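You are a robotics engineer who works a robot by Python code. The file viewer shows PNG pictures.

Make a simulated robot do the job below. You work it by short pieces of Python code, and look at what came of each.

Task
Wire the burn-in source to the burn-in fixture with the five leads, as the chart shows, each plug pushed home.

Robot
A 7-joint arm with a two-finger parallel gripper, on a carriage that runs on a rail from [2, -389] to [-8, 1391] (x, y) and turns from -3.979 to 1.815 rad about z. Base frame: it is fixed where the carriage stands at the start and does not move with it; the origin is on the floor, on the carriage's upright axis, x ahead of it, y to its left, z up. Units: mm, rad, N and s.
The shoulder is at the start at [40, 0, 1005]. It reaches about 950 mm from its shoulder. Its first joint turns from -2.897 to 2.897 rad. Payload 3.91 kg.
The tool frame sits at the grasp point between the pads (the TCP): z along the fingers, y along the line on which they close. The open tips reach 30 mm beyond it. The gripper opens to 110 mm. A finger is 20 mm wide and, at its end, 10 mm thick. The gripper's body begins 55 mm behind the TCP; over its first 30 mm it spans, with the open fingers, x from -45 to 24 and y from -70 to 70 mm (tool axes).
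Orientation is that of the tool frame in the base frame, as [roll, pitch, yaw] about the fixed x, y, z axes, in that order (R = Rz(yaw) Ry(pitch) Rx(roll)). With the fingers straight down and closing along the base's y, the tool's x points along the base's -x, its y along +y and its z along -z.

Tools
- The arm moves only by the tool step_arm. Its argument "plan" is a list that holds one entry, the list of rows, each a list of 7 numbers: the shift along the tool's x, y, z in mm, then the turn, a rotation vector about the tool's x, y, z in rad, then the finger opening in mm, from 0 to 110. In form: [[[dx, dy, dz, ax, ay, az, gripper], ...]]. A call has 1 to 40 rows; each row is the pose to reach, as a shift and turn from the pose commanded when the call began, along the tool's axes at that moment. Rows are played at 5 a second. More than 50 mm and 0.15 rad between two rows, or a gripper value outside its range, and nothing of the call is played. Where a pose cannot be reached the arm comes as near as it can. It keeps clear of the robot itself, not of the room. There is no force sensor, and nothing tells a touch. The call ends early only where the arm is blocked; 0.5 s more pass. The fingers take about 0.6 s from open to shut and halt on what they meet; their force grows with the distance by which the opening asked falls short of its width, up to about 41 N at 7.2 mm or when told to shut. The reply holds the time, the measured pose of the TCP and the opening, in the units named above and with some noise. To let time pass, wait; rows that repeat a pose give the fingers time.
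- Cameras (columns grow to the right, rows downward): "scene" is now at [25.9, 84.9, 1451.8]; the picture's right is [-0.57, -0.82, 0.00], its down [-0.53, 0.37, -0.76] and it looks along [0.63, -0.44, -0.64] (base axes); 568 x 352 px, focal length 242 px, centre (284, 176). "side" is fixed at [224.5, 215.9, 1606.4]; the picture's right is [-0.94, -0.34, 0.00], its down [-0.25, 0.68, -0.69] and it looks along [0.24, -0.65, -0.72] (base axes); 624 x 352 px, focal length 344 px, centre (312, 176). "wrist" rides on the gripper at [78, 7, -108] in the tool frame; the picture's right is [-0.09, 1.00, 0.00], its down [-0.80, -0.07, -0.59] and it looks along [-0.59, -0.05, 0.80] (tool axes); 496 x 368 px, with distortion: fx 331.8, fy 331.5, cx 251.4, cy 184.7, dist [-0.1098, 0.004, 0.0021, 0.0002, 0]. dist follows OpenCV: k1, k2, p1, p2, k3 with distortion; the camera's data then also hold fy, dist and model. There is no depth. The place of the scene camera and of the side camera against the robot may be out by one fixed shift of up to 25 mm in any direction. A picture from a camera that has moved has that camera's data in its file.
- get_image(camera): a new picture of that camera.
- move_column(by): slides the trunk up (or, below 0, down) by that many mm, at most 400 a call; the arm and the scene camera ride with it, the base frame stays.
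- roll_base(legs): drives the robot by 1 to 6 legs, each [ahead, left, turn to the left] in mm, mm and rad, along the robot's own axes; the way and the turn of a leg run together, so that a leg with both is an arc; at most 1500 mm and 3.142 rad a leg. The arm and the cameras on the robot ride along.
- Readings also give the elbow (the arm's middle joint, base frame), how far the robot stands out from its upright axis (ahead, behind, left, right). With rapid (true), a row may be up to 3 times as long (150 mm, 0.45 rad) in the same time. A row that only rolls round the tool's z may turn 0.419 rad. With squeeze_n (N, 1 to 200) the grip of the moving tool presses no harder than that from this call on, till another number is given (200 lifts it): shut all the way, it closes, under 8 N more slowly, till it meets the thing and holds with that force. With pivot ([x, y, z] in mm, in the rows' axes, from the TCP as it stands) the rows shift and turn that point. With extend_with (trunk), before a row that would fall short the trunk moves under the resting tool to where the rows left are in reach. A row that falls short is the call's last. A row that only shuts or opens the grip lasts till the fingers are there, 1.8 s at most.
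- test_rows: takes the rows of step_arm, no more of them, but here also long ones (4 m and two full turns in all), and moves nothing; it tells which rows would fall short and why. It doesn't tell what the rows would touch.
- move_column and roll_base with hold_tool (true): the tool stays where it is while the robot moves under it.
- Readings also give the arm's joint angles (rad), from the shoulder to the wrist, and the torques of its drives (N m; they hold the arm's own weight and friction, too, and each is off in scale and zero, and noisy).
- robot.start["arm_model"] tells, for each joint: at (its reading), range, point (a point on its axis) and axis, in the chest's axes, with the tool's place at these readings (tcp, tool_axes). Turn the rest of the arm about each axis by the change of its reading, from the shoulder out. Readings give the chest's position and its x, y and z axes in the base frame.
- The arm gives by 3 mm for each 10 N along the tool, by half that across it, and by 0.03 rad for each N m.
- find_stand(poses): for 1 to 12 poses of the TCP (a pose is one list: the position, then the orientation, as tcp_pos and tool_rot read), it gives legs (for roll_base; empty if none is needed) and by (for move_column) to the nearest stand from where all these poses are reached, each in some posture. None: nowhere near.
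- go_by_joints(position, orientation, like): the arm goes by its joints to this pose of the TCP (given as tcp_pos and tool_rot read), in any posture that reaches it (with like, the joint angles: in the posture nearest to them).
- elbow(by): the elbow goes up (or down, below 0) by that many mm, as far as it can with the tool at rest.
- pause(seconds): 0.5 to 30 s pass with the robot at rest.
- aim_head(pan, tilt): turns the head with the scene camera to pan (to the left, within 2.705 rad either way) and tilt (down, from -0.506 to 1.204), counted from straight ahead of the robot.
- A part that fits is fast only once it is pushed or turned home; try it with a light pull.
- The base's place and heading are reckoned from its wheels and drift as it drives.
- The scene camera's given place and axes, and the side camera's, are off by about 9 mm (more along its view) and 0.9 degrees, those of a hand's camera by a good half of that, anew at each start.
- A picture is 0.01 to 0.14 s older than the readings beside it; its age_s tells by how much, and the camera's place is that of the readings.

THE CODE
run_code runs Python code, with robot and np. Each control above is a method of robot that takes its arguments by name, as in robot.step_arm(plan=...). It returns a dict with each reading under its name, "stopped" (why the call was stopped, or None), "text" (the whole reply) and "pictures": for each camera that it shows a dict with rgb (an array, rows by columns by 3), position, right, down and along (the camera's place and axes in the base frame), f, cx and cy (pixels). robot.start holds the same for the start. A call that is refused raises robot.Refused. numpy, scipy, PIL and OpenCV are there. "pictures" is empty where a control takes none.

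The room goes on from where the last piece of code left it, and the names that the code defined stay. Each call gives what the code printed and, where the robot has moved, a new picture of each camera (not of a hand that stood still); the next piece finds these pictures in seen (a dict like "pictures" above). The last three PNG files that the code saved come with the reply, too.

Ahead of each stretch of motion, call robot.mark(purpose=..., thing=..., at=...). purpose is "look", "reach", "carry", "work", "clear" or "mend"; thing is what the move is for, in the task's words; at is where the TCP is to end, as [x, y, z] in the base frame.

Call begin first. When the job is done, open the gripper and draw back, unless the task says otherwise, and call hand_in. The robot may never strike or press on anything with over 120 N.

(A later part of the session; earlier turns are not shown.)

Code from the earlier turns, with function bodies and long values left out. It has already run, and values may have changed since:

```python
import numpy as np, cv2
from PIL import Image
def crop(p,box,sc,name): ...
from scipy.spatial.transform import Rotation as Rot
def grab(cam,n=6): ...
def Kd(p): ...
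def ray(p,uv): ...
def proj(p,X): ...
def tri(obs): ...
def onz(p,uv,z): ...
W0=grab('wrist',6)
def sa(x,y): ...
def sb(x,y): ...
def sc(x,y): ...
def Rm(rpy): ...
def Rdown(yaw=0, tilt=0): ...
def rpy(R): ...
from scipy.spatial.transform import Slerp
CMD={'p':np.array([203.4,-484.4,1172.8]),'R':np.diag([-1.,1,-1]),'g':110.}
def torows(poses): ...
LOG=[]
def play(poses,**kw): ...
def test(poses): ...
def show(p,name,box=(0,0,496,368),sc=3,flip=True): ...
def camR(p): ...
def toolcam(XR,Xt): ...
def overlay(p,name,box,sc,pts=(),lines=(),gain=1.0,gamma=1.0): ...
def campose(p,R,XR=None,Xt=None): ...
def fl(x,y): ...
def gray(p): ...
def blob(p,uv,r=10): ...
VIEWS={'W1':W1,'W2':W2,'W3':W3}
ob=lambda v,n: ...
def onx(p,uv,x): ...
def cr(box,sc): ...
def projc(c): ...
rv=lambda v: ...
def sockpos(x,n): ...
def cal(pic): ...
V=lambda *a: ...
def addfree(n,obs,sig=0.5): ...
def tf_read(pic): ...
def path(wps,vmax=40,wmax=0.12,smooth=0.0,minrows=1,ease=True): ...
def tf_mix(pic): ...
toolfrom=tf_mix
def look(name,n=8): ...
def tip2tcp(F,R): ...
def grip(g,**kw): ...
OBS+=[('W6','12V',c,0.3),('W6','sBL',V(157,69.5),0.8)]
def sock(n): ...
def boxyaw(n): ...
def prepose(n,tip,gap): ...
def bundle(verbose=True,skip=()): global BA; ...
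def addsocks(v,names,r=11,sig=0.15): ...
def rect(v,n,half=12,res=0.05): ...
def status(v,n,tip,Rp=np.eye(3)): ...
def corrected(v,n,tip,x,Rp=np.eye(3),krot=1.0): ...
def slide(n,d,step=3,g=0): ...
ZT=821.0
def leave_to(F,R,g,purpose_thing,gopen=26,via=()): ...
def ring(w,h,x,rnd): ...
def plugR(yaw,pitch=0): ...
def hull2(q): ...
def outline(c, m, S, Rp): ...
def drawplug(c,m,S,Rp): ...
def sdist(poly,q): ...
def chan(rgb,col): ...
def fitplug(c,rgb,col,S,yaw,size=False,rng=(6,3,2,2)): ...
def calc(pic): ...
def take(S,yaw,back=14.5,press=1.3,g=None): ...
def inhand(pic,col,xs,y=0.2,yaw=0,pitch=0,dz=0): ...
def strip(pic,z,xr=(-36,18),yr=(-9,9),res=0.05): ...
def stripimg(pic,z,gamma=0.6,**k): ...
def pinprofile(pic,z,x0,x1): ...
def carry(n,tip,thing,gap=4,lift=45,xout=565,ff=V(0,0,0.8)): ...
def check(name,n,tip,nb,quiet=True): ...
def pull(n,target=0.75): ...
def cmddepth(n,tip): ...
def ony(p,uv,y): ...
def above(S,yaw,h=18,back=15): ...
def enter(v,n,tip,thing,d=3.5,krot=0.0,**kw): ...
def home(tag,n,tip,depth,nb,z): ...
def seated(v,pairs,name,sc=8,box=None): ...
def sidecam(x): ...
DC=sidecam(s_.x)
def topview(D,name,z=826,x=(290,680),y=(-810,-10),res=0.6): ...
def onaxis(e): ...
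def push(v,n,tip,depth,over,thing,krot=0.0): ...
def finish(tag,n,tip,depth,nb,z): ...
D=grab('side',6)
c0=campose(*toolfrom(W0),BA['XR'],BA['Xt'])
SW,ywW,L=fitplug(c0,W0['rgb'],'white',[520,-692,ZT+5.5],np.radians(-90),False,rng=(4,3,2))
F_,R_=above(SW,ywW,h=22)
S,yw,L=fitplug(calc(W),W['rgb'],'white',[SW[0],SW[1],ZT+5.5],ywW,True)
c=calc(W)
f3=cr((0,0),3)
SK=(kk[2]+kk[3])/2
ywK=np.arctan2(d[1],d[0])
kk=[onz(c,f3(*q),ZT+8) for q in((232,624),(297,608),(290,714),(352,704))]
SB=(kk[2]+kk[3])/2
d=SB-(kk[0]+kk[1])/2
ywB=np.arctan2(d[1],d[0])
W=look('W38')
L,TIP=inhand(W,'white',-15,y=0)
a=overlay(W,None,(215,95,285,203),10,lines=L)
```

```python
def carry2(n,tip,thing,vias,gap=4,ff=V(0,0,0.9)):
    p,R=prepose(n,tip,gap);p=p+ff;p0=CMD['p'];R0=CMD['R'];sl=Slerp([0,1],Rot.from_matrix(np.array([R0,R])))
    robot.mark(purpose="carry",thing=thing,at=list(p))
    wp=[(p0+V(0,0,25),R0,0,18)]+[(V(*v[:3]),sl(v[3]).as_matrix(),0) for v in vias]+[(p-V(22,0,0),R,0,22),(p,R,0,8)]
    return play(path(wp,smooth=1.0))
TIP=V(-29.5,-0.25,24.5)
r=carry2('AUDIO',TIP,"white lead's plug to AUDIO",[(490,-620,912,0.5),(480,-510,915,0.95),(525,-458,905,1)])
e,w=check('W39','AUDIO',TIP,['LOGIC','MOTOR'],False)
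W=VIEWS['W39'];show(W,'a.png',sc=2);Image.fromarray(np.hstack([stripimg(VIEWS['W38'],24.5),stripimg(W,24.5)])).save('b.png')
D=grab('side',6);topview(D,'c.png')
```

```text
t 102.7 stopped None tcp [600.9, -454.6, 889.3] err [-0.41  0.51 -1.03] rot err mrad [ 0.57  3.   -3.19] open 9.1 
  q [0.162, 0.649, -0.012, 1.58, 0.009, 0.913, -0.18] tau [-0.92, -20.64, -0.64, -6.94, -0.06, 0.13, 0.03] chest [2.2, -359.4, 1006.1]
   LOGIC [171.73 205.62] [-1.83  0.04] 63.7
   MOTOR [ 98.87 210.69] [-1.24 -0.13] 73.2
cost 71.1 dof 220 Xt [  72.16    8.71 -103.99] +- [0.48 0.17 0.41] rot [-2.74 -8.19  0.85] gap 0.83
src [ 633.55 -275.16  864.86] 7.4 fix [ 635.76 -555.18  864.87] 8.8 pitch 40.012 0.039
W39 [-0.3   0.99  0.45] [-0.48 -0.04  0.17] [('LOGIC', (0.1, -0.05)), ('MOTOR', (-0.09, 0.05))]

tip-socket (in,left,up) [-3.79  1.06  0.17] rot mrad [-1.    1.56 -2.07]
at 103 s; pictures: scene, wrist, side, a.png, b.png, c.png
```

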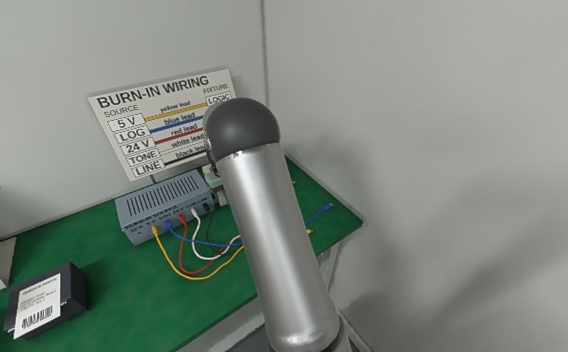

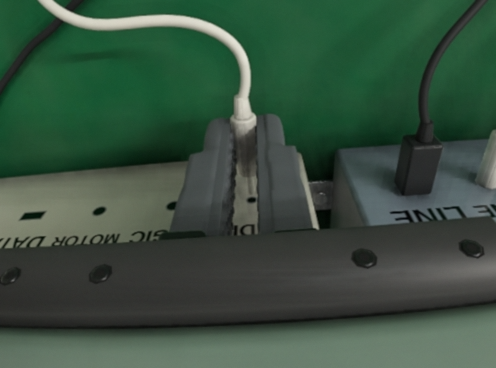

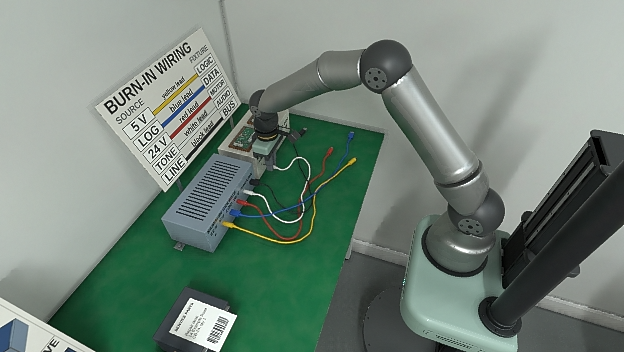

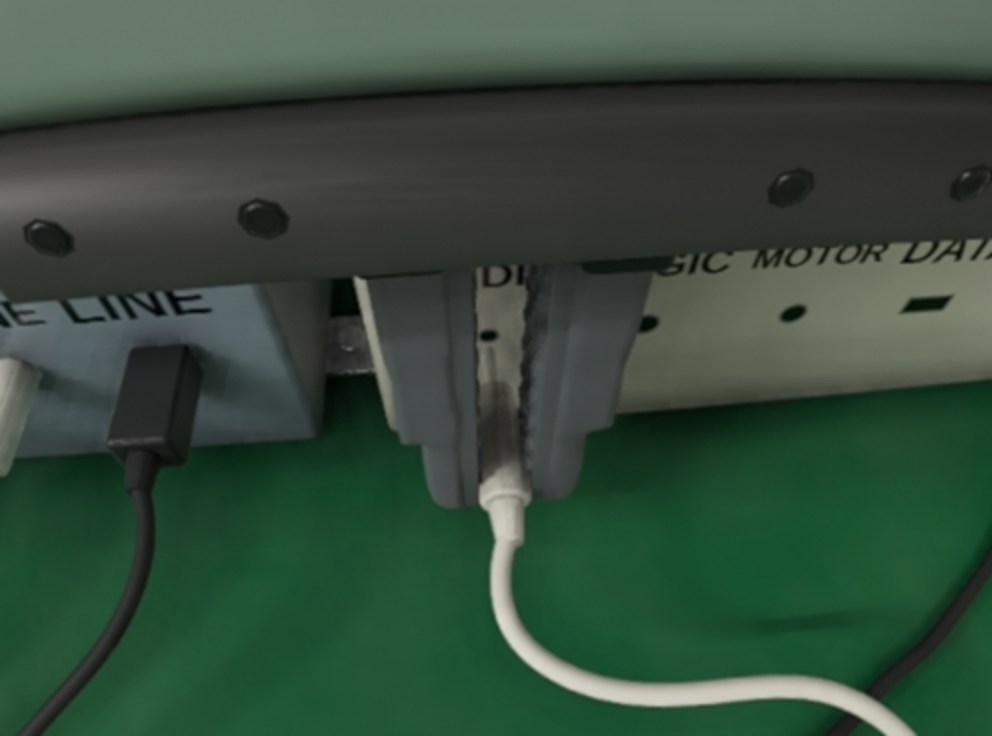

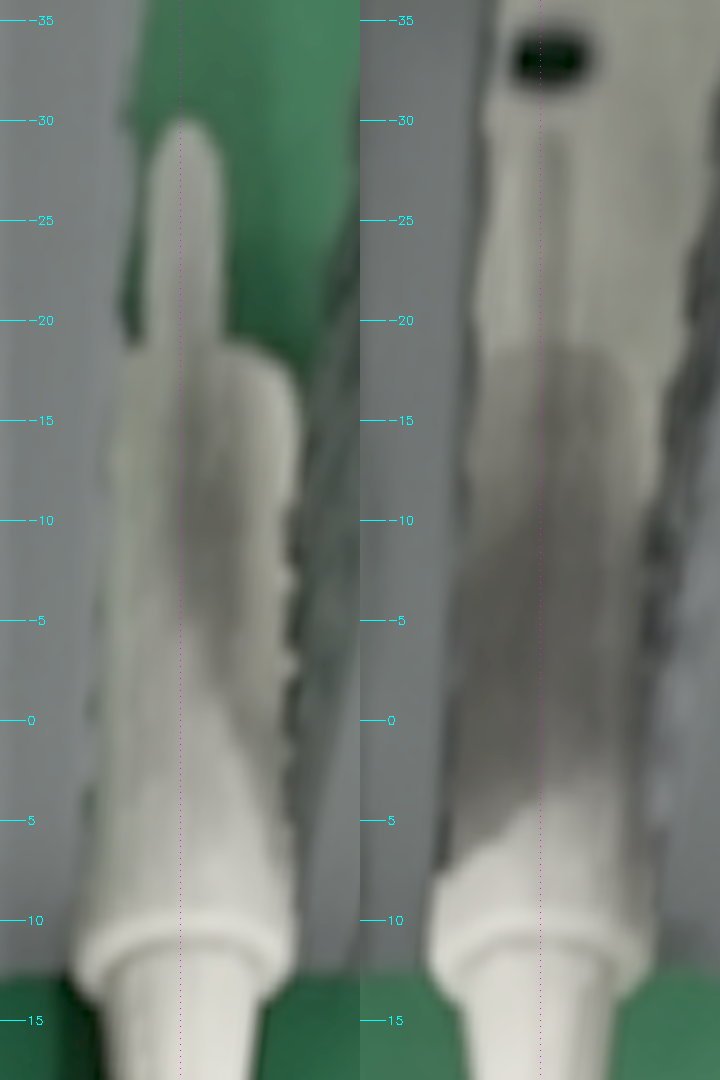

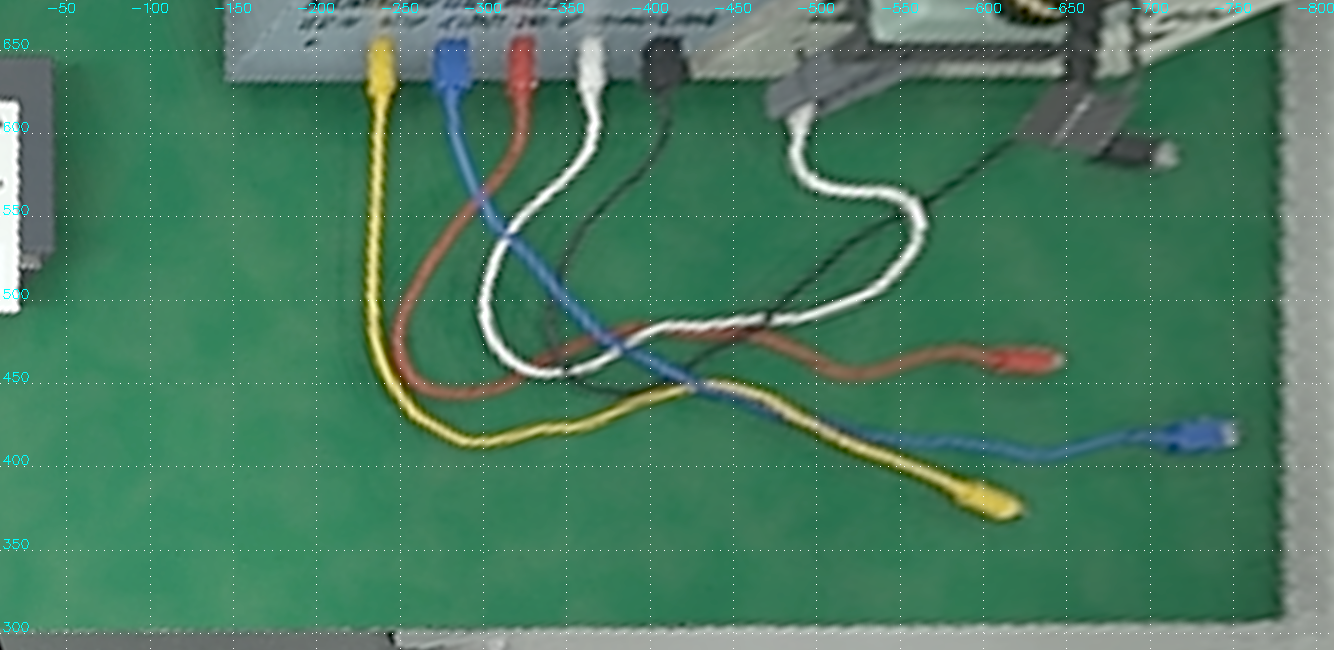

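```python
OBS[:]=[o for o in OBS if not(o[0]=='W39' and o[1]=='LOGIC')]
addsocks('W39',['AUDIO'],r=6);addsocks('W39',['DATA'],r=17);bundle();e,w=status('W39','AUDIO',TIP)
r=enter('W39','AUDIO',TIP,"white lead's plug into AUDIO",d=4)
e,w=check('W40','AUDIO',TIP,['MOTOR','DATA'])
Image.fromarray(np.hstack([stripimg(VIEWS[k],24.5) for k in('W39','W40')])).save('b.png')
```

```text
AUDIO [251.63 199.63] [ 0.05 -0.27] 43.7
   DATA [ 32.22 215.33] [-1.33 -0.15] 136.5
cost 70.1 dof 222 Xt [  72.13    8.71 -104.01] +- [0.48 0.17 0.41] rot [-2.92 -7.98  1.15] gap 0.83
src [ 633.49 -275.15  864.95] 6.9 fix [ 635.57 -555.06  864.98] 8.5 pitch 40.001 0.039
W39 [ 0.7   0.03 -0.73] [0.15 0.03 0.19] [('MOTOR', (0.11, -0.02)), ('AUDIO', (-0.06, 0.01)), ('DATA', (-0.04, 0.02))]
tip-socket (in,left,up) [-2.65  0.01 -1.11] rot mrad [-0.38  1.64 -1.75]
tip-socket (in,left,up) [-2.65  0.01 -1.11] rot mrad [-0.38  1.64 -1.75]
t 103.8 stopped None tcp [607.2, -456.2, 889.4] err [-0.76 -1.14 -2.04] rot err mrad [ 0.56  5.   -4.19] open 9.1 
  q [0.161, 0.665, -0.014, 1.552, 0.009, 0.93, -0.178] tau [-0.75, -21.47, -0.68, -8.44, -0.05, -0.25, 0.03] chest [2.3, -359.5, 1006.1]
   res 'MOTOR', (0.0, -0.02)), ('DATA', (0.0, 0.04))]
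tip-socket (in,left,up) [2.99 0.05 0.15] rot mrad [-0.08  4.5  -2.66]
at 104 s; pictures: scene, wrist, side, b.png
```

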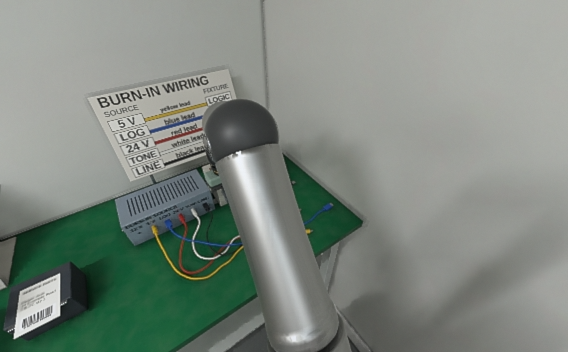

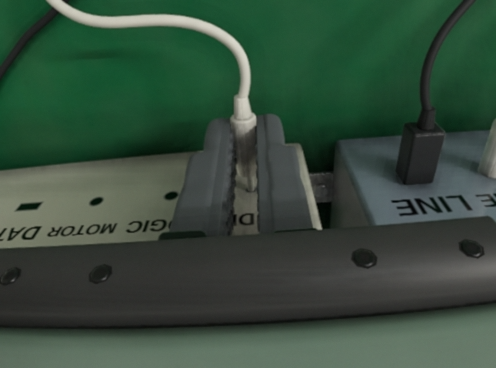

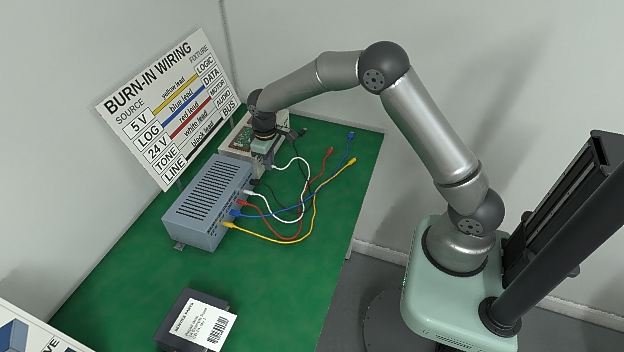

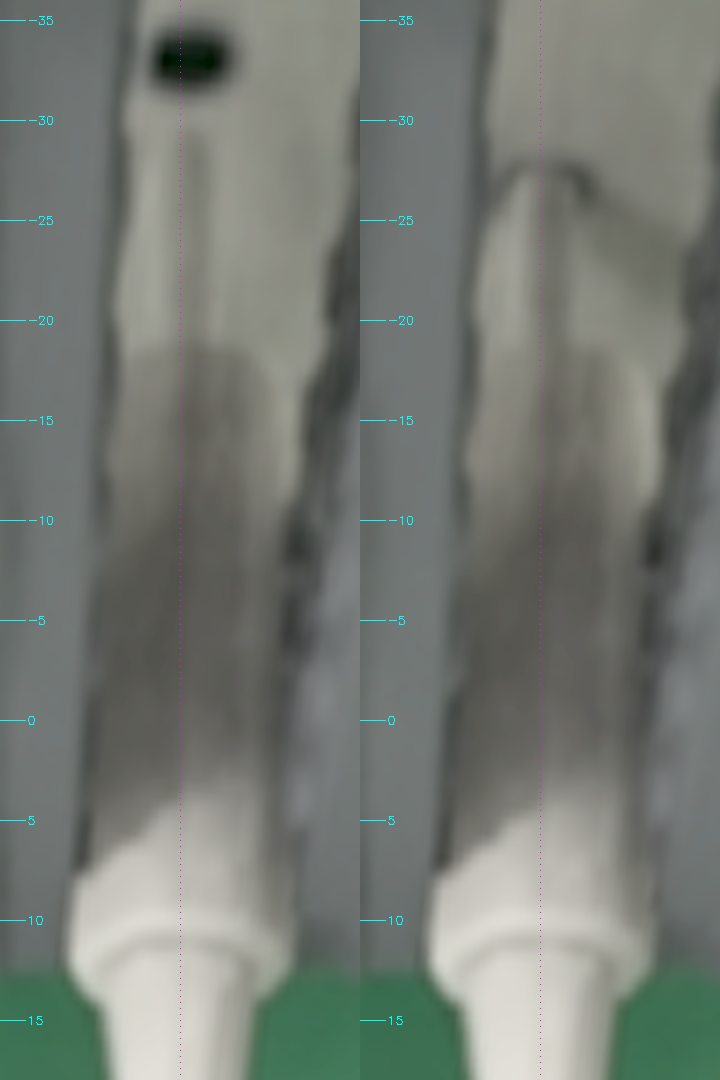

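```python
slide('AUDIO',14+5-cmddepth('AUDIO',TIP))
finish('whR','AUDIO',TIP,13.8,['MOTOR'],24.5)
print([round(onaxis(status(k,'TONE',V(-29.5,-0.2,24.5))[0]),2) for k in('W19','W21')])
D=grab('side',6);topview(D,'c.png',x=(330,560),y=(-780,-480),res=0.25)
```

```text
t 105.4 stopped None tcp [619.3, -455.4, 889.0] err [-4.87 -0.47 -2.44] rot err mrad [ 0.49 16.   -5.19] open 9.1 
  q [0.157, 0.698, -0.014, 1.489, 0.007, 0.969, -0.173] tau [-1.09, -22.11, 0.23, -13.3, 0.35, -2.98, -0.01] chest [2.9, -361.3, 1004.0]
   res 'MOTOR', (-0.01, 0.02))]
tip-socket (in,left,up) [14.95 -0.39 -0.49] rot mrad [ 0.14 14.85 -2.22]
   depth with the plug on the axis 14.62
t 106.2 stopped None tcp [619.0, -455.4, 888.6] err [ 1.47 -0.42 -2.84] rot err mrad [-0.59 -1.   -3.19] open 9.1 
  q [0.159, 0.688, -0.012, 1.51, 0.009, 0.944, -0.176] tau [0.47, -21.67, -0.85, -6.58, -0.1, 0.65, 0.0] chest [2.1, -360.5, 1005.4]
   res 'MOTOR', (-0.0, 0.01))]
tip-socket (in,left,up) [14.7  -0.14 -0.1 ] rot mrad [-0.35 -1.6  -1.44]
   depth with the plug on the axis 14.63
tip-socket (in,left,up) [13.75 -0.19  0.17] rot mrad [ 2.   10.28  0.74]
   depth with the plug on the axis 13.86
tip-socket (in,left,up) [13.84 -0.2   0.39] rot mrad [ 1.18 -2.64 -0.04]
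   depth with the plug on the axis 14.11
[np.float64(13.86), np.float64(14.11)]
Traceback (most recent call last):
  File "code62", line 5, in <module>
    D=grab('side',6);topview(D,'c.png',x=(330,560),y=(-780,-480),res=0.25)
                     ~~~~~~~^^^^^^^^^^^^^^^^^^^^^^^^^^^^^^^^^^^^^^^^^^^^^^
  File "code53", line 16, in topview
    j=int((y[1]-gy)/res);im[::8,j]=(255,255,255);cv2.putText(im,str(gy),(j-20,12),0,0.45,(0,255,255),1)
                         ~~^^^^^^^
IndexError: index 1280 is out of bounds for axis 1 with size 1200
at 106 s; pictures: scene, wrist, side, b.png
```

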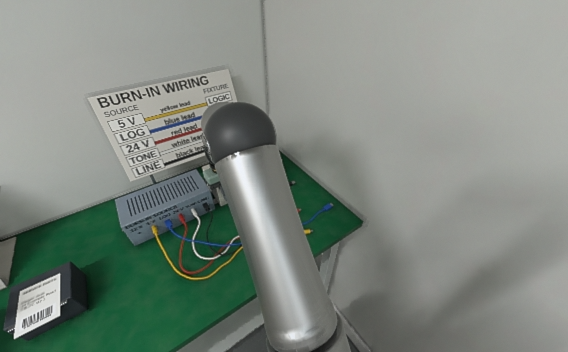

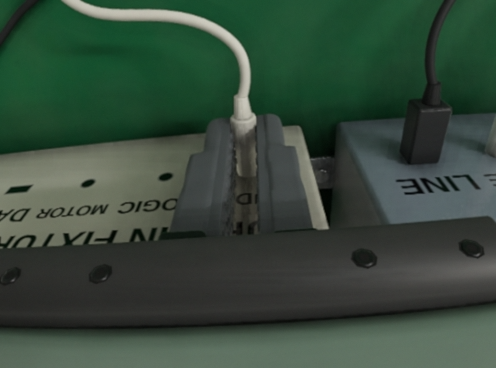

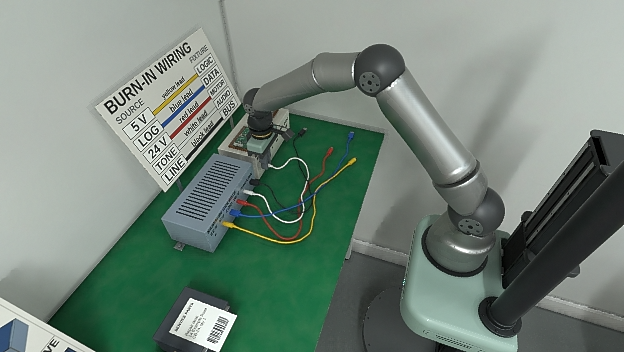

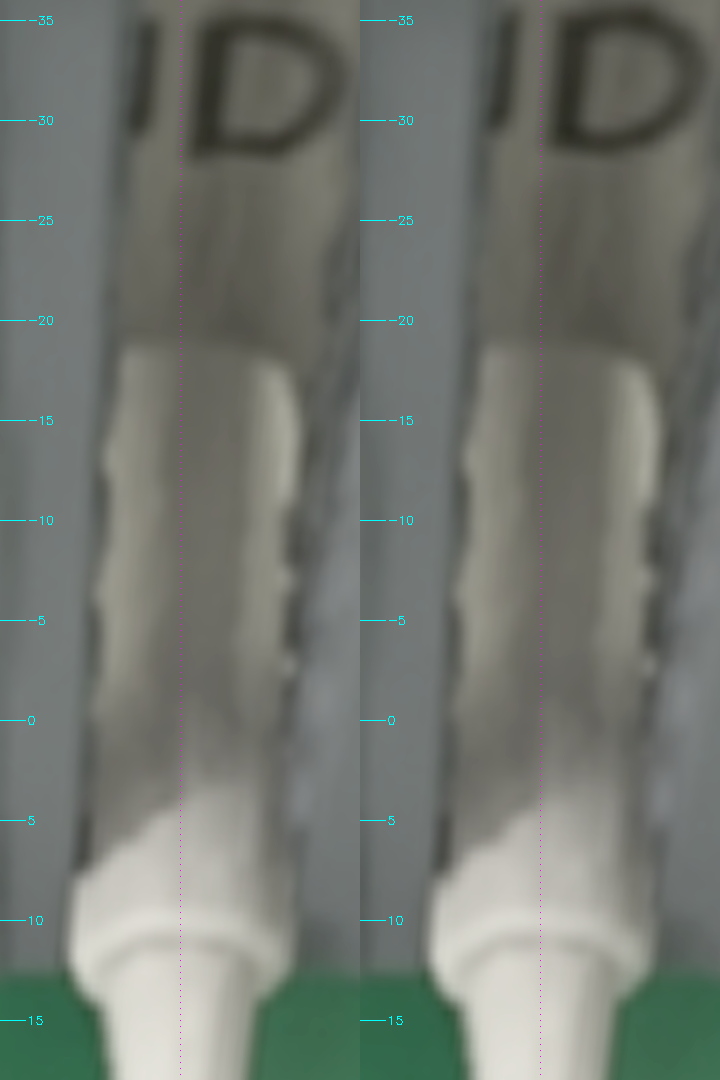

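```python
def topview(D,name,z=826,x=(290,680),y=(-810,-10),res=0.6):
    X,Y=np.meshgrid(np.arange(x[1],x[0],-res),np.arange(y[1],y[0],-res),indexing='ij')
    uv=proj(DC,np.stack([X,Y,np.full_like(X,z)],-1).reshape(-1,3)).reshape(*X.shape,2).astype(np.float32)
    im=cv2.remap(D['rgb'],uv[...,0],uv[...,1],cv2.INTER_CUBIC);im=(255*(im/255)**0.7).astype(np.uint8)
    for gx in range(300,681,50):
        i=int((x[1]-gx)/res)
        if 0<=i<len(im): im[i,::8]=(255,255,255);cv2.putText(im,str(gx),(2,i-2),0,0.45,(0,255,255),1)
    for gy in range(-800,0,50):
        j=int((y[1]-gy)/res)
        if 0<=j<im.shape[1]: im[::8,j]=(255,255,255);cv2.putText(im,str(gy),(j-20,12),0,0.45,(0,255,255),1)
    Image.fromarray(im).save(name)
SY,ywY=V(375,-616,ZT+6),np.radians(-112)
r=leave_to(*above(SY,ywY,h=24),28,"yellow lead's right plug",gopen=22)
W=look('W41');S,yw,L=fitplug(calc(W),W['rgb'],'yellow',[SY[0],SY[1],ZT+6],ywY,True,rng=(10,6,3,2,2))
overlay(W,'a.png',(0,0,496,260),3,lines=L,gamma=0.8)
```

```text
t 107.0 stopped None tcp [617.5, -456.3, 890.6] err [-0.03 -1.32 -0.84] rot err mrad [-0.58 -2.   -3.19] open 22.2 
  q [0.159, 0.684, -0.012, 1.515, 0.01, 0.941, -0.176] tau [-0.41, -20.72, -0.79, -7.7, -0.09, 0.11, 0.02] chest [1.9, -360.5, 1005.4]
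t 111.7 stopped None tcp [379.5, -603.0, 873.9] err [-1.12 -0.91 -1.1 ] rot err mrad [ 1.35  3.33 -4.82] open 28.2 
  q [0.202, 0.407, -0.492, 2.14, 0.305, 0.667, 1.059] tau [-0.47, -14.69, -2.45, -5.83, -0.09, -0.06, 0.02] chest [2.1, -360.6, 1005.4]
yellow shoulder [ 374.57 -611.96  827.  ] yaw -113.71 w 12.49 L 26.64 n 137 med res 0.1
at 112 s; pictures: scene, wrist, side, a.png
```

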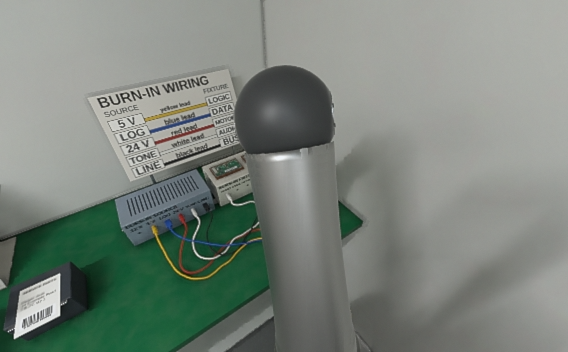

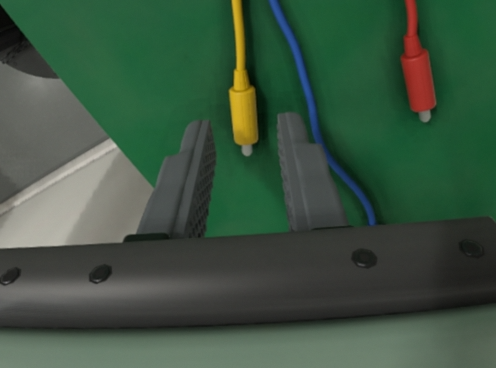

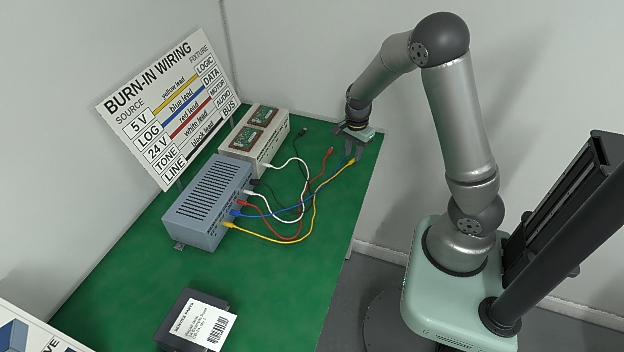

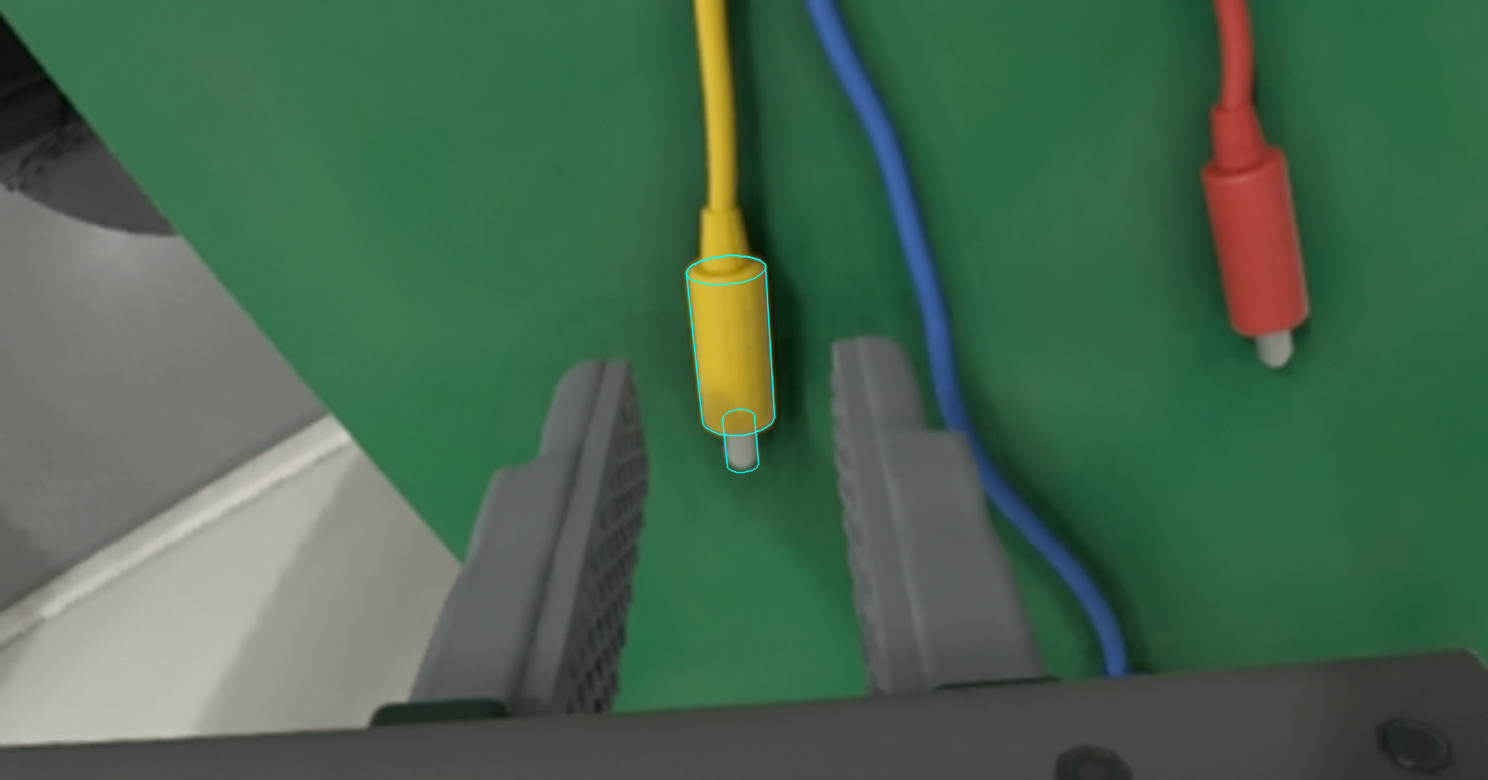

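```python
c=calc(W)
print('skirting foot',[onz(c,f3(*q),0) for q in((0,612),(330,415))],'top if 80 high',[onz(c,f3(*q),80) for q in((0,648),(350,442))])
SR,ywR,_=fitplug(c,W['rgb'],'red',[463.4,-635.8,ZT+6],np.radians(-92.5),True)
r=take(S,yw,back=15,g=22)
W=look('W42');L,TIP=inhand(W,'yellow',-15,y=0)
pinprofile(W,24,-23.5,-21)
a=overlay(W,None,(215,95,285,203),10,lines=L)
Image.fromarray(np.hstack([a,stripimg(W,24),stripimg(VIEWS['W35'],24)])).save('a.png')
```

```text
skirting foot [array([-895.13, -791.89,    0.  ]), array([-258.39, -789.78,    0.  ])] top if 80 high [array([-844.01, -811.9 ,   80.  ]), array([-206.06, -804.85,   80.  ])]
red shoulder [ 462.36 -634.72  827.  ] yaw -92.87 w 12.01 L 27.01 n 142 med res 0.09
t 112.7 stopped None tcp [379.7, -597.4, 849.8] err [-0.9   0.83  0.1 ] rot err mrad [1.04 2.37 2.04] open 22.3 
  q [0.218, 0.452, -0.464, 2.161, 0.353, 0.602, 1.051] tau [0.47, -12.61, -2.53, -5.0, -0.06, -0.4, -0.02] chest [1.8, -360.3, 1005.5]
t 113.3 stopped None tcp [379.5, -597.5, 849.8] err [-1.1   0.73  0.1 ] rot err mrad [-0.64 -1.46  1.04] open 10.7 
  q [0.218, 0.452, -0.464, 2.162, 0.354, 0.6, 1.051] tau [-0.22, -13.22, -2.36, -4.9, -0.04, -0.17, 0.0] chest [1.7, -360.4, 1005.4]
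3.8 [44. 56. 46.] 10.6
3.4 [22. 34. 20.] 13.6
3.0 [36. 45. 24.] 14.6
2.6 [84. 86. 62.] 13.2
2.2 [123. 120.  95.] 11.3
1.8 [124. 119.  95.] 9.5
1.4 [119. 115.  94.] 8.5
1.0 [116. 113.  96.] 7.4
0.6 [115. 113.  99.] 6.3
0.2 [115. 114. 100.] 6.1
-0.2 [113. 112.  99.] 5.7
-0.6 [109. 108.  96.] 5.7
-1.0 [106. 106.  95.] 5.7
-1.4 [106. 106.  95.] 5.5
-1.8 [107. 107.  97.] 5.7
-2.2 [111. 115. 103.] 8.1
-2.6 [111. 119. 104.] 11.7
-3.0 [ 87. 103.  85.] 16.7
-3.4 [52. 77. 55.] 23.5
-3.8 [31. 65. 40.] 29.8
at 113 s; pictures: scene, wrist, side, a.png
```

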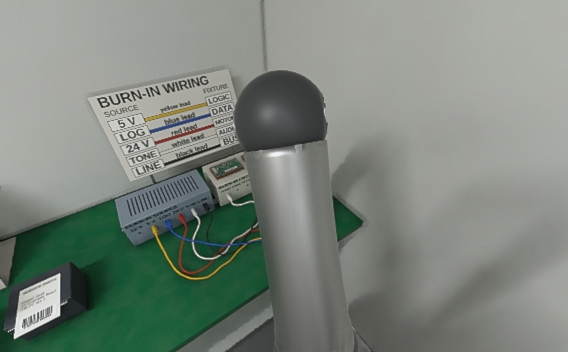

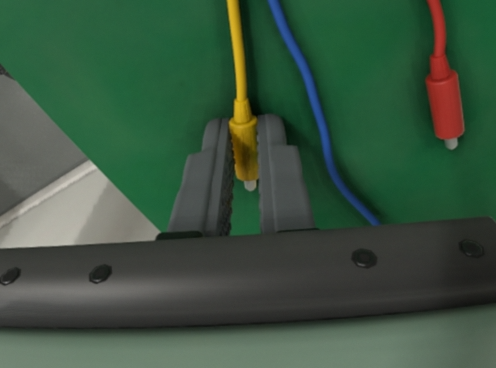

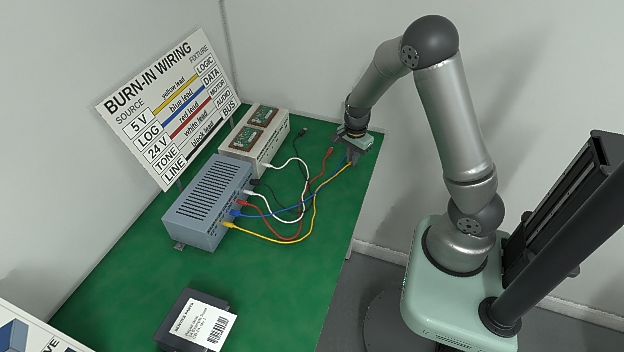

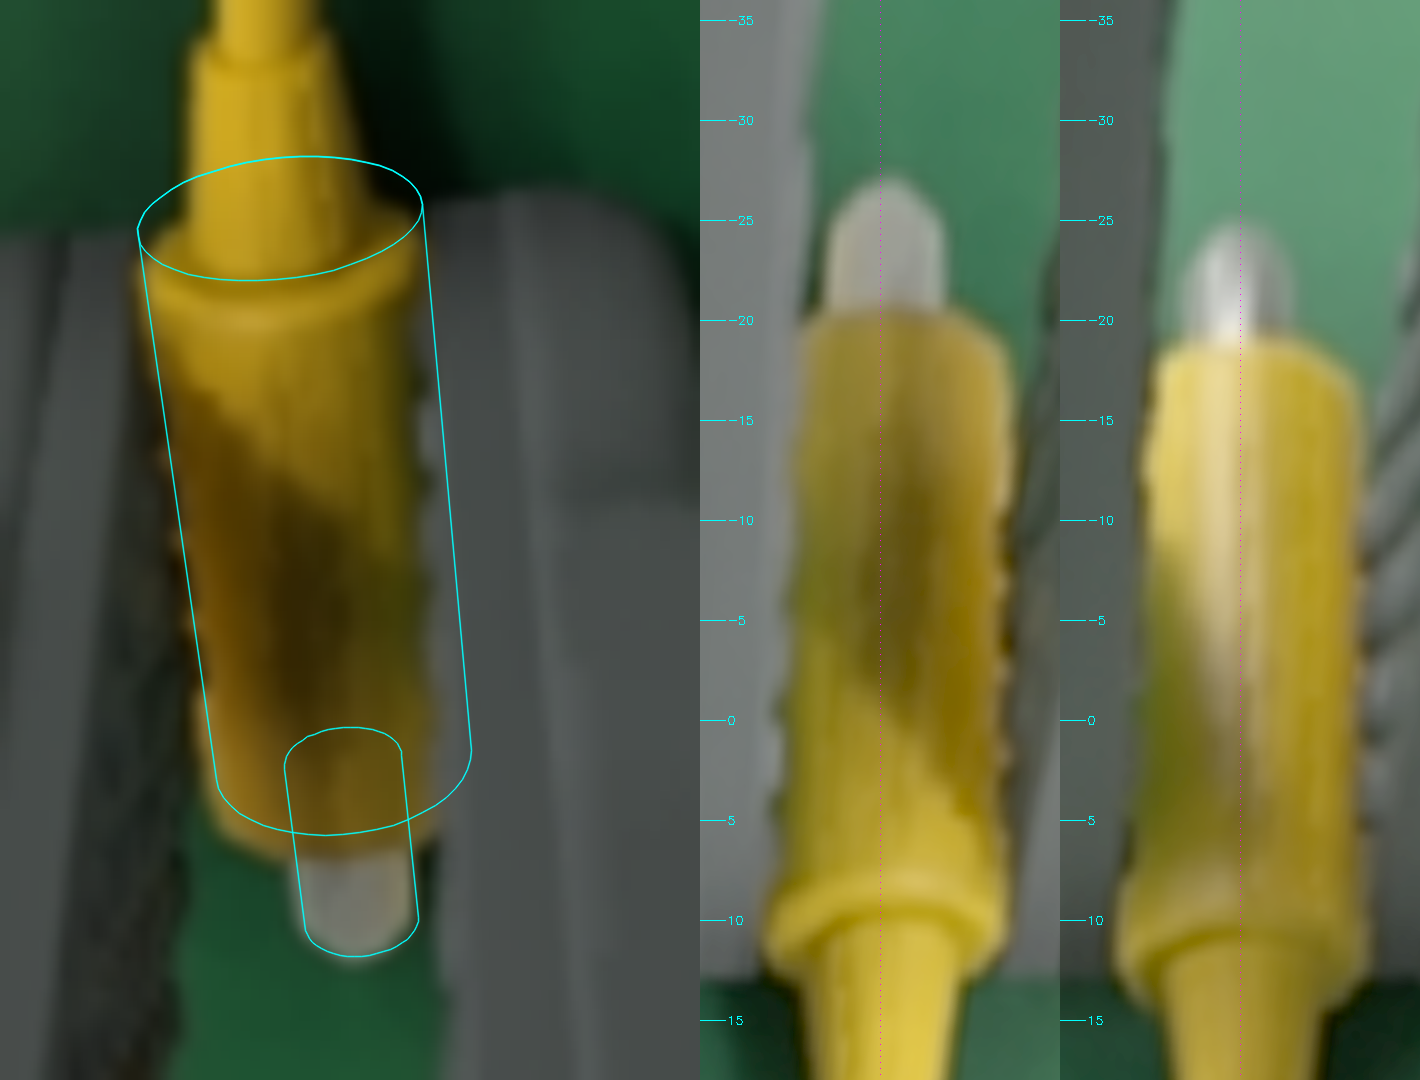

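```python
TIP=V(-26.4,-0.25,24.0)
r=carry2('LOGIC',TIP,"yellow lead's plug to LOGIC",[(420,-565,912,0.45),(490,-515,918,0.9),(550,-496,908,1)],gap=4.5,ff=V(0,0,1.4))
look('W43');addsocks('W43',['LOGIC'],r=8);addsocks('W43',['DATA'],r=17);addsocks('W43',['MIC'],r=9);bundle();status('W43','LOGIC',TIP)
W=VIEWS['W43'];show(W,'a.png',sc=2);Image.fromarray(np.hstack([stripimg(VIEWS['W42'],24),stripimg(W,24)])).save('b.png')
D=grab('side',6);topview(D,'c.png')
```

```text
t 118.7 stopped None tcp [603.9, -495.8, 889.3] err [-0.11 -0.77 -1.07] rot err mrad [ 1.58  2.01 -2.21] open 10.7 
  q [0.222, 0.674, -0.026, 1.534, 0.021, 0.935, -0.257] tau [0.02, -20.52, -0.94, -7.78, -0.04, 0.11, -0.04] chest [1.9, -360.5, 1005.4]
   LOGIC [250.52 195.55] [-1.92  0.43] 82.0
   DATA [ 97.99 206.76] [-1.36  0.28] 155.9
   MIC [ 31.2  211.69] [-1.05  0.3 ] 30.6
cost 74.8 dof 236 Xt [  72.09    8.75 -104.07] +- [0.48 0.16 0.4 ] rot [-2.78 -7.56  1.49] gap 0.84
src [ 633.48 -275.16  864.9 ] 6.6 fix [ 635.46 -555.13  864.92] 7.9 pitch 40.007 0.037
W43 [-0.29  0.88  0.18] [-0.14  0.01  0.09] [('LOGIC', (0.03, -0.02)), ('DATA', (0.0, 0.04)), ('MIC', (-0.01, -0.02))]
tip-socket (in,left,up) [-4.12  0.37  0.68] rot mrad [ 1.22  1.48 -0.62]
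at 119 s; pictures: scene, wrist, side, a.png, b.png, c.png
```

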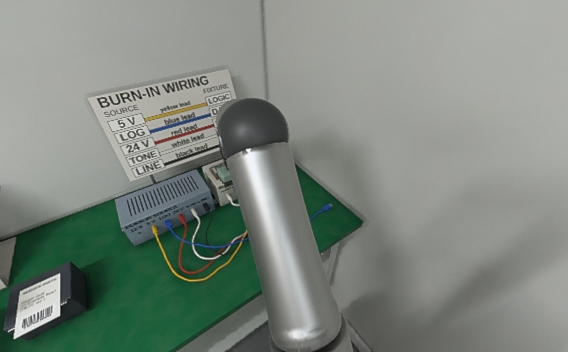

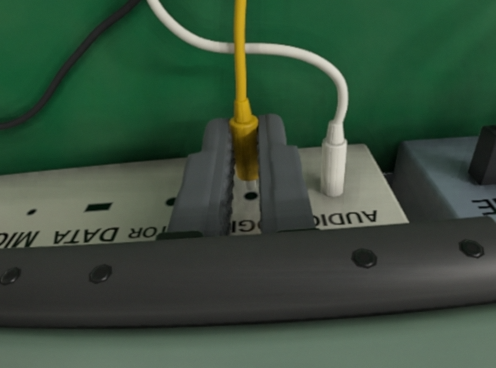

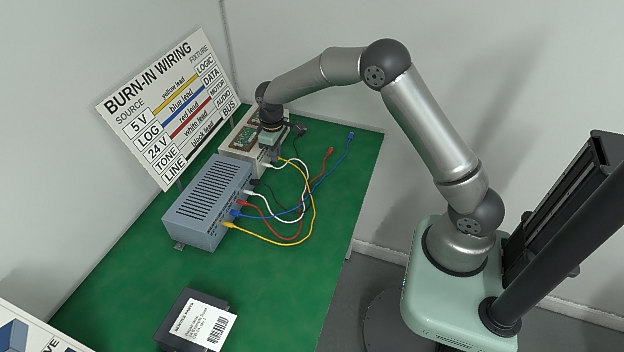

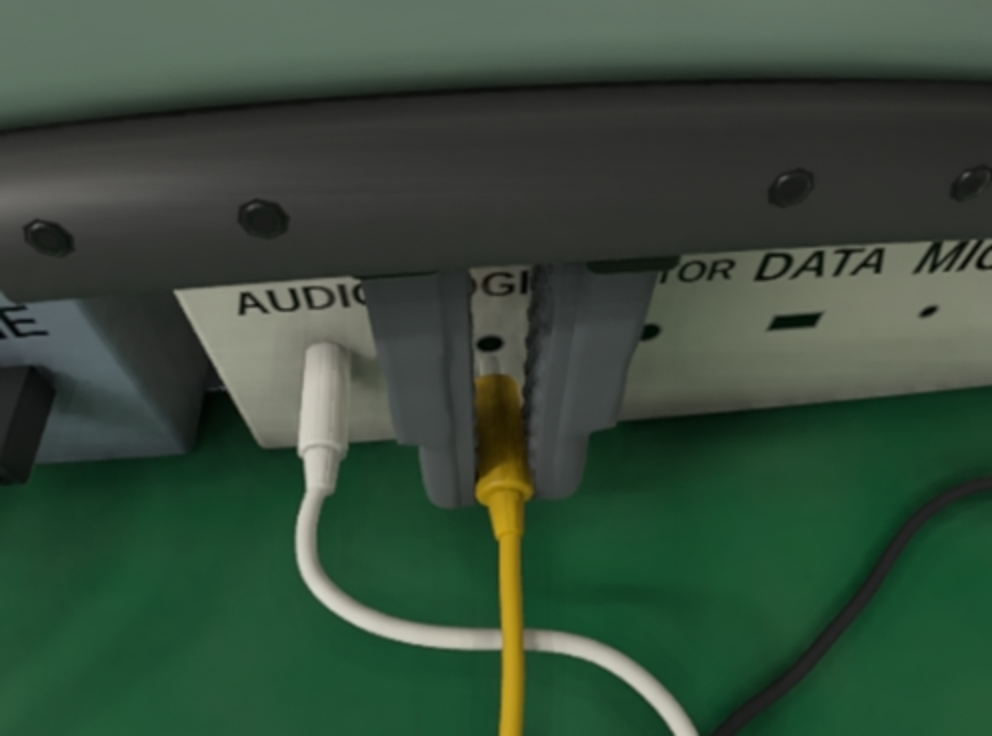

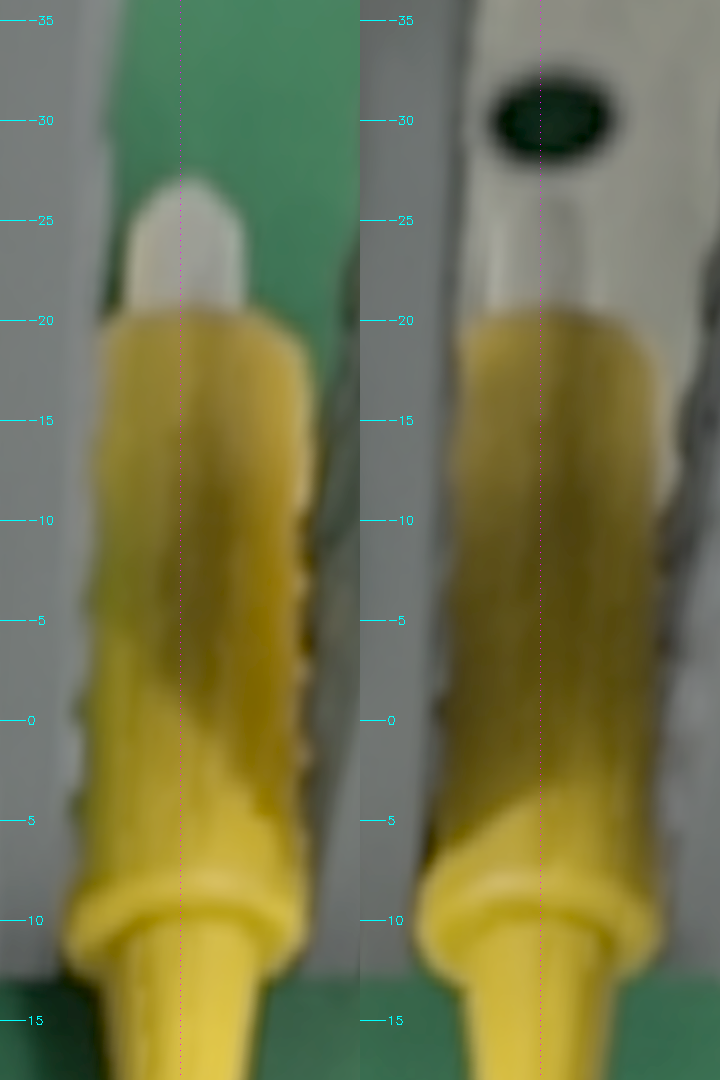

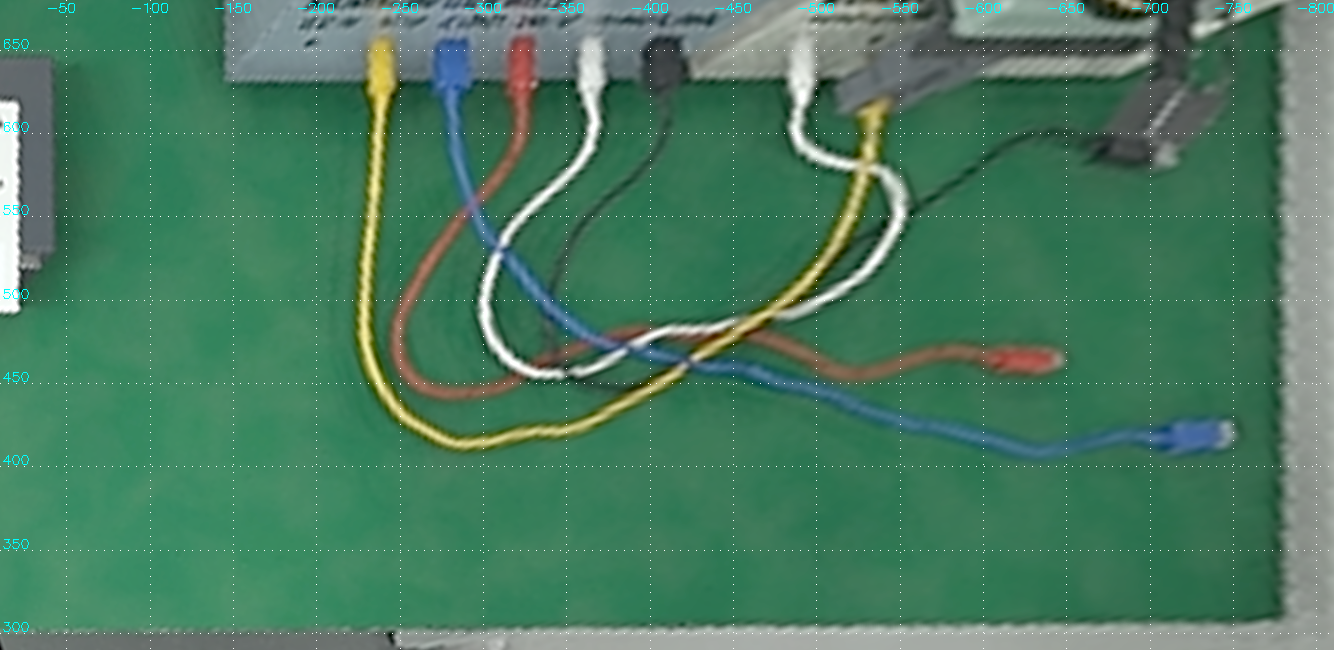

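```python
r=enter('W43','LOGIC',TIP,"yellow lead's plug into LOGIC",d=4.5)
e,w=check('W44','LOGIC',TIP,['DATA','MIC'])
if e[0]>2.4 and r['joint torques'][5]>-1.6:
    slide('LOGIC',10+5.3-cmddepth('LOGIC',TIP));finish('yelR','LOGIC',TIP,9.9,['MOTOR'],24)
else: Image.fromarray(np.hstack([stripimg(VIEWS[k],24) for k in('W43','W44')])).save('b.png')
```

```text
tip-socket (in,left,up) [-4.12  0.37  0.68] rot mrad [ 1.22  1.48 -0.62]
t 119.9 stopped None tcp [611.1, -496.0, 888.5] err [-1.53 -0.67 -1.19] rot err mrad [ 0.55  7.   -2.21] open 10.7 
  q [0.218, 0.695, -0.026, 1.499, 0.021, 0.956, -0.253] tau [0.0, -20.94, -0.38, -9.15, 0.02, -0.85, -0.01] chest [1.6, -360.5, 1005.4]
   res 'DATA', (0.02, 0.06)), ('MIC', (-0.01, -0.05))]
tip-socket (in,left,up) [ 2.85 -0.04 -0.07] rot mrad [ 1.2   6.79 -1.15]
t 120.9 stopped None tcp [617.4, -495.8, 889.2] err [-6.43 -0.55 -0.49] rot err mrad [ 2.48 15.02 -1.23] open 10.7 
  q [0.216, 0.717, -0.028, 1.457, 0.021, 0.984, -0.25] tau [-1.37, -21.19, 0.14, -12.67, 0.25, -3.47, 0.07] chest [1.1, -361.3, 1005.4]
   res 'MOTOR', (0.01, 0.01))]
tip-socket (in,left,up) [9.84 0.07 0.34] rot mrad [ 2.06 14.09 -1.02]
   depth with the plug on the axis 10.07
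t 121.7 stopped None tcp [617.0, -495.8, 888.9] err [ 0.63 -0.5  -0.79] rot err mrad [ 0.6  -1.   -1.21] open 10.7 
  q [0.218, 0.705, -0.026, 1.478, 0.023, 0.958, -0.253] tau [-0.07, -21.89, -1.25, -6.45, -0.24, 0.71, 0.06] chest [2.7, -361.1, 1004.9]
   res 'MOTOR', (-0.0, 0.02))]
tip-socket (in,left,up) [10.3  -0.17 -0.19] rot mrad [ 1.56 -0.99 -0.13]
   depth with the plug on the axis 10.17
at 122 s; pictures: scene, wrist, side, b.png
```

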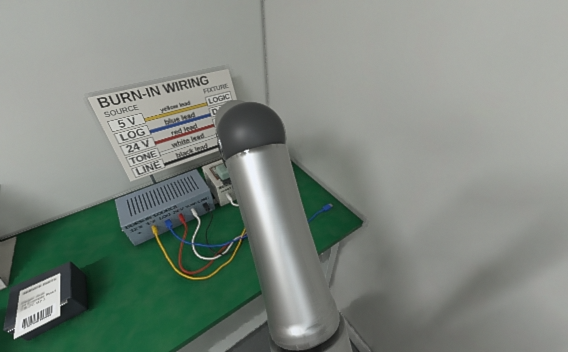

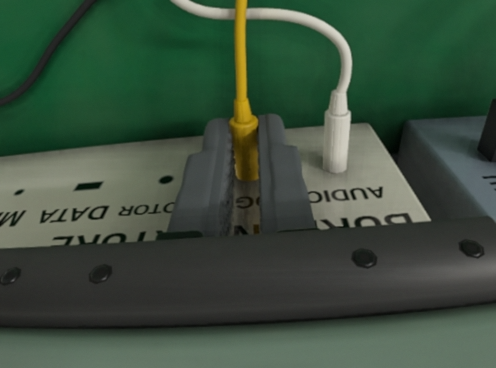

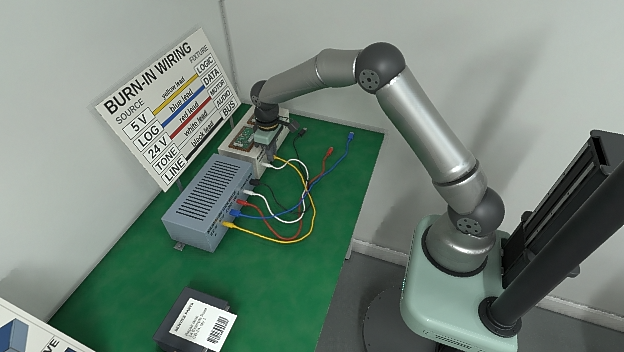

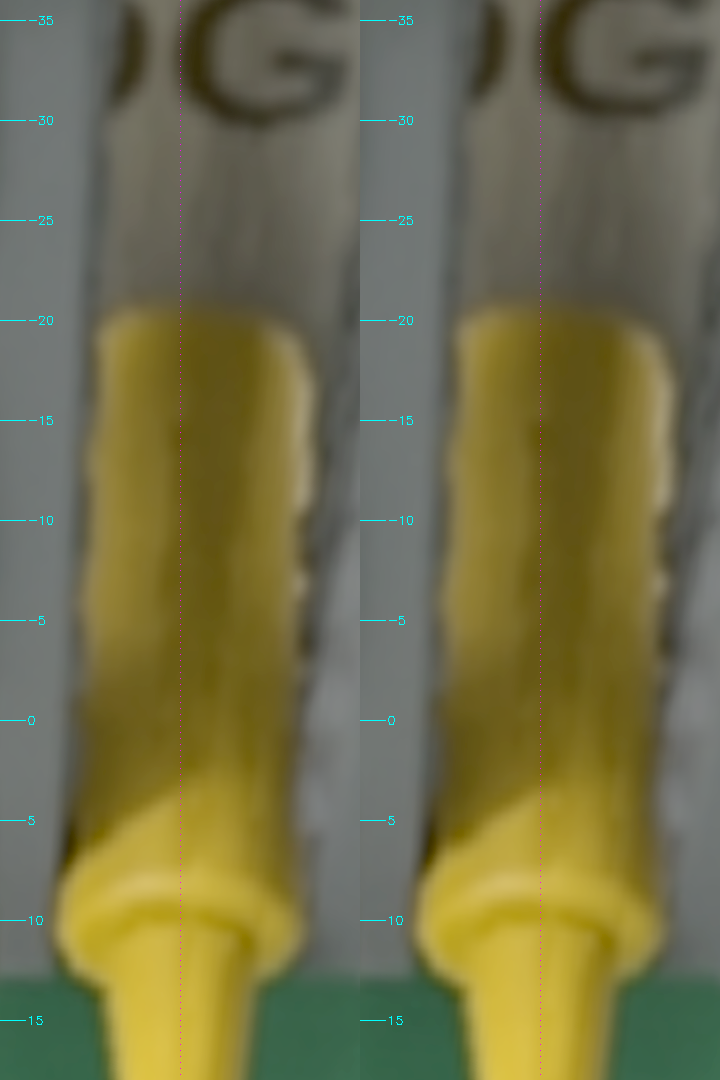

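```python
SR=V(463.2,-635.5,ZT+6)
r=leave_to(*above(SR,ywR,h=20),26,"red lead's right plug",gopen=23)
W=look('W45');S,yw,L=fitplug(calc(W),W['rgb'],'red',SR,ywR,True)
overlay(W,'a.png',(0,0,496,260),3,lines=L,gamma=0.8)
```

```text
t 122.3 stopped None tcp [616.0, -496.4, 888.4] err [-0.37 -1.1  -1.29] rot err mrad [ 0.6  -1.   -1.21] open 22.9 
  q [0.22, 0.702, -0.026, 1.487, 0.023, 0.953, -0.255] tau [-0.42, -21.83, -0.88, -7.42, -0.1, 0.03, 0.02] chest [2.4, -361.1, 1005.0]
t 126.7 stopped None tcp [462.0, -620.9, 869.4] err [-1.95 -0.38 -1.6 ] rot err mrad [ 1.18  3.54 -0.69] open 25.8 
  q [0.237, 0.564, -0.408, 1.871, 0.307, 0.773, 0.815] tau [-0.11, -17.3, -2.54, -6.95, 0.04, -0.08, -0.03] chest [2.4, -361.1, 1005.0]
red shoulder [ 462.21 -635.93  827.  ] yaw -93.18 w 12.21 L 27.22 n 138 med res 0.1
at 127 s; pictures: scene, wrist, side, a.png
```

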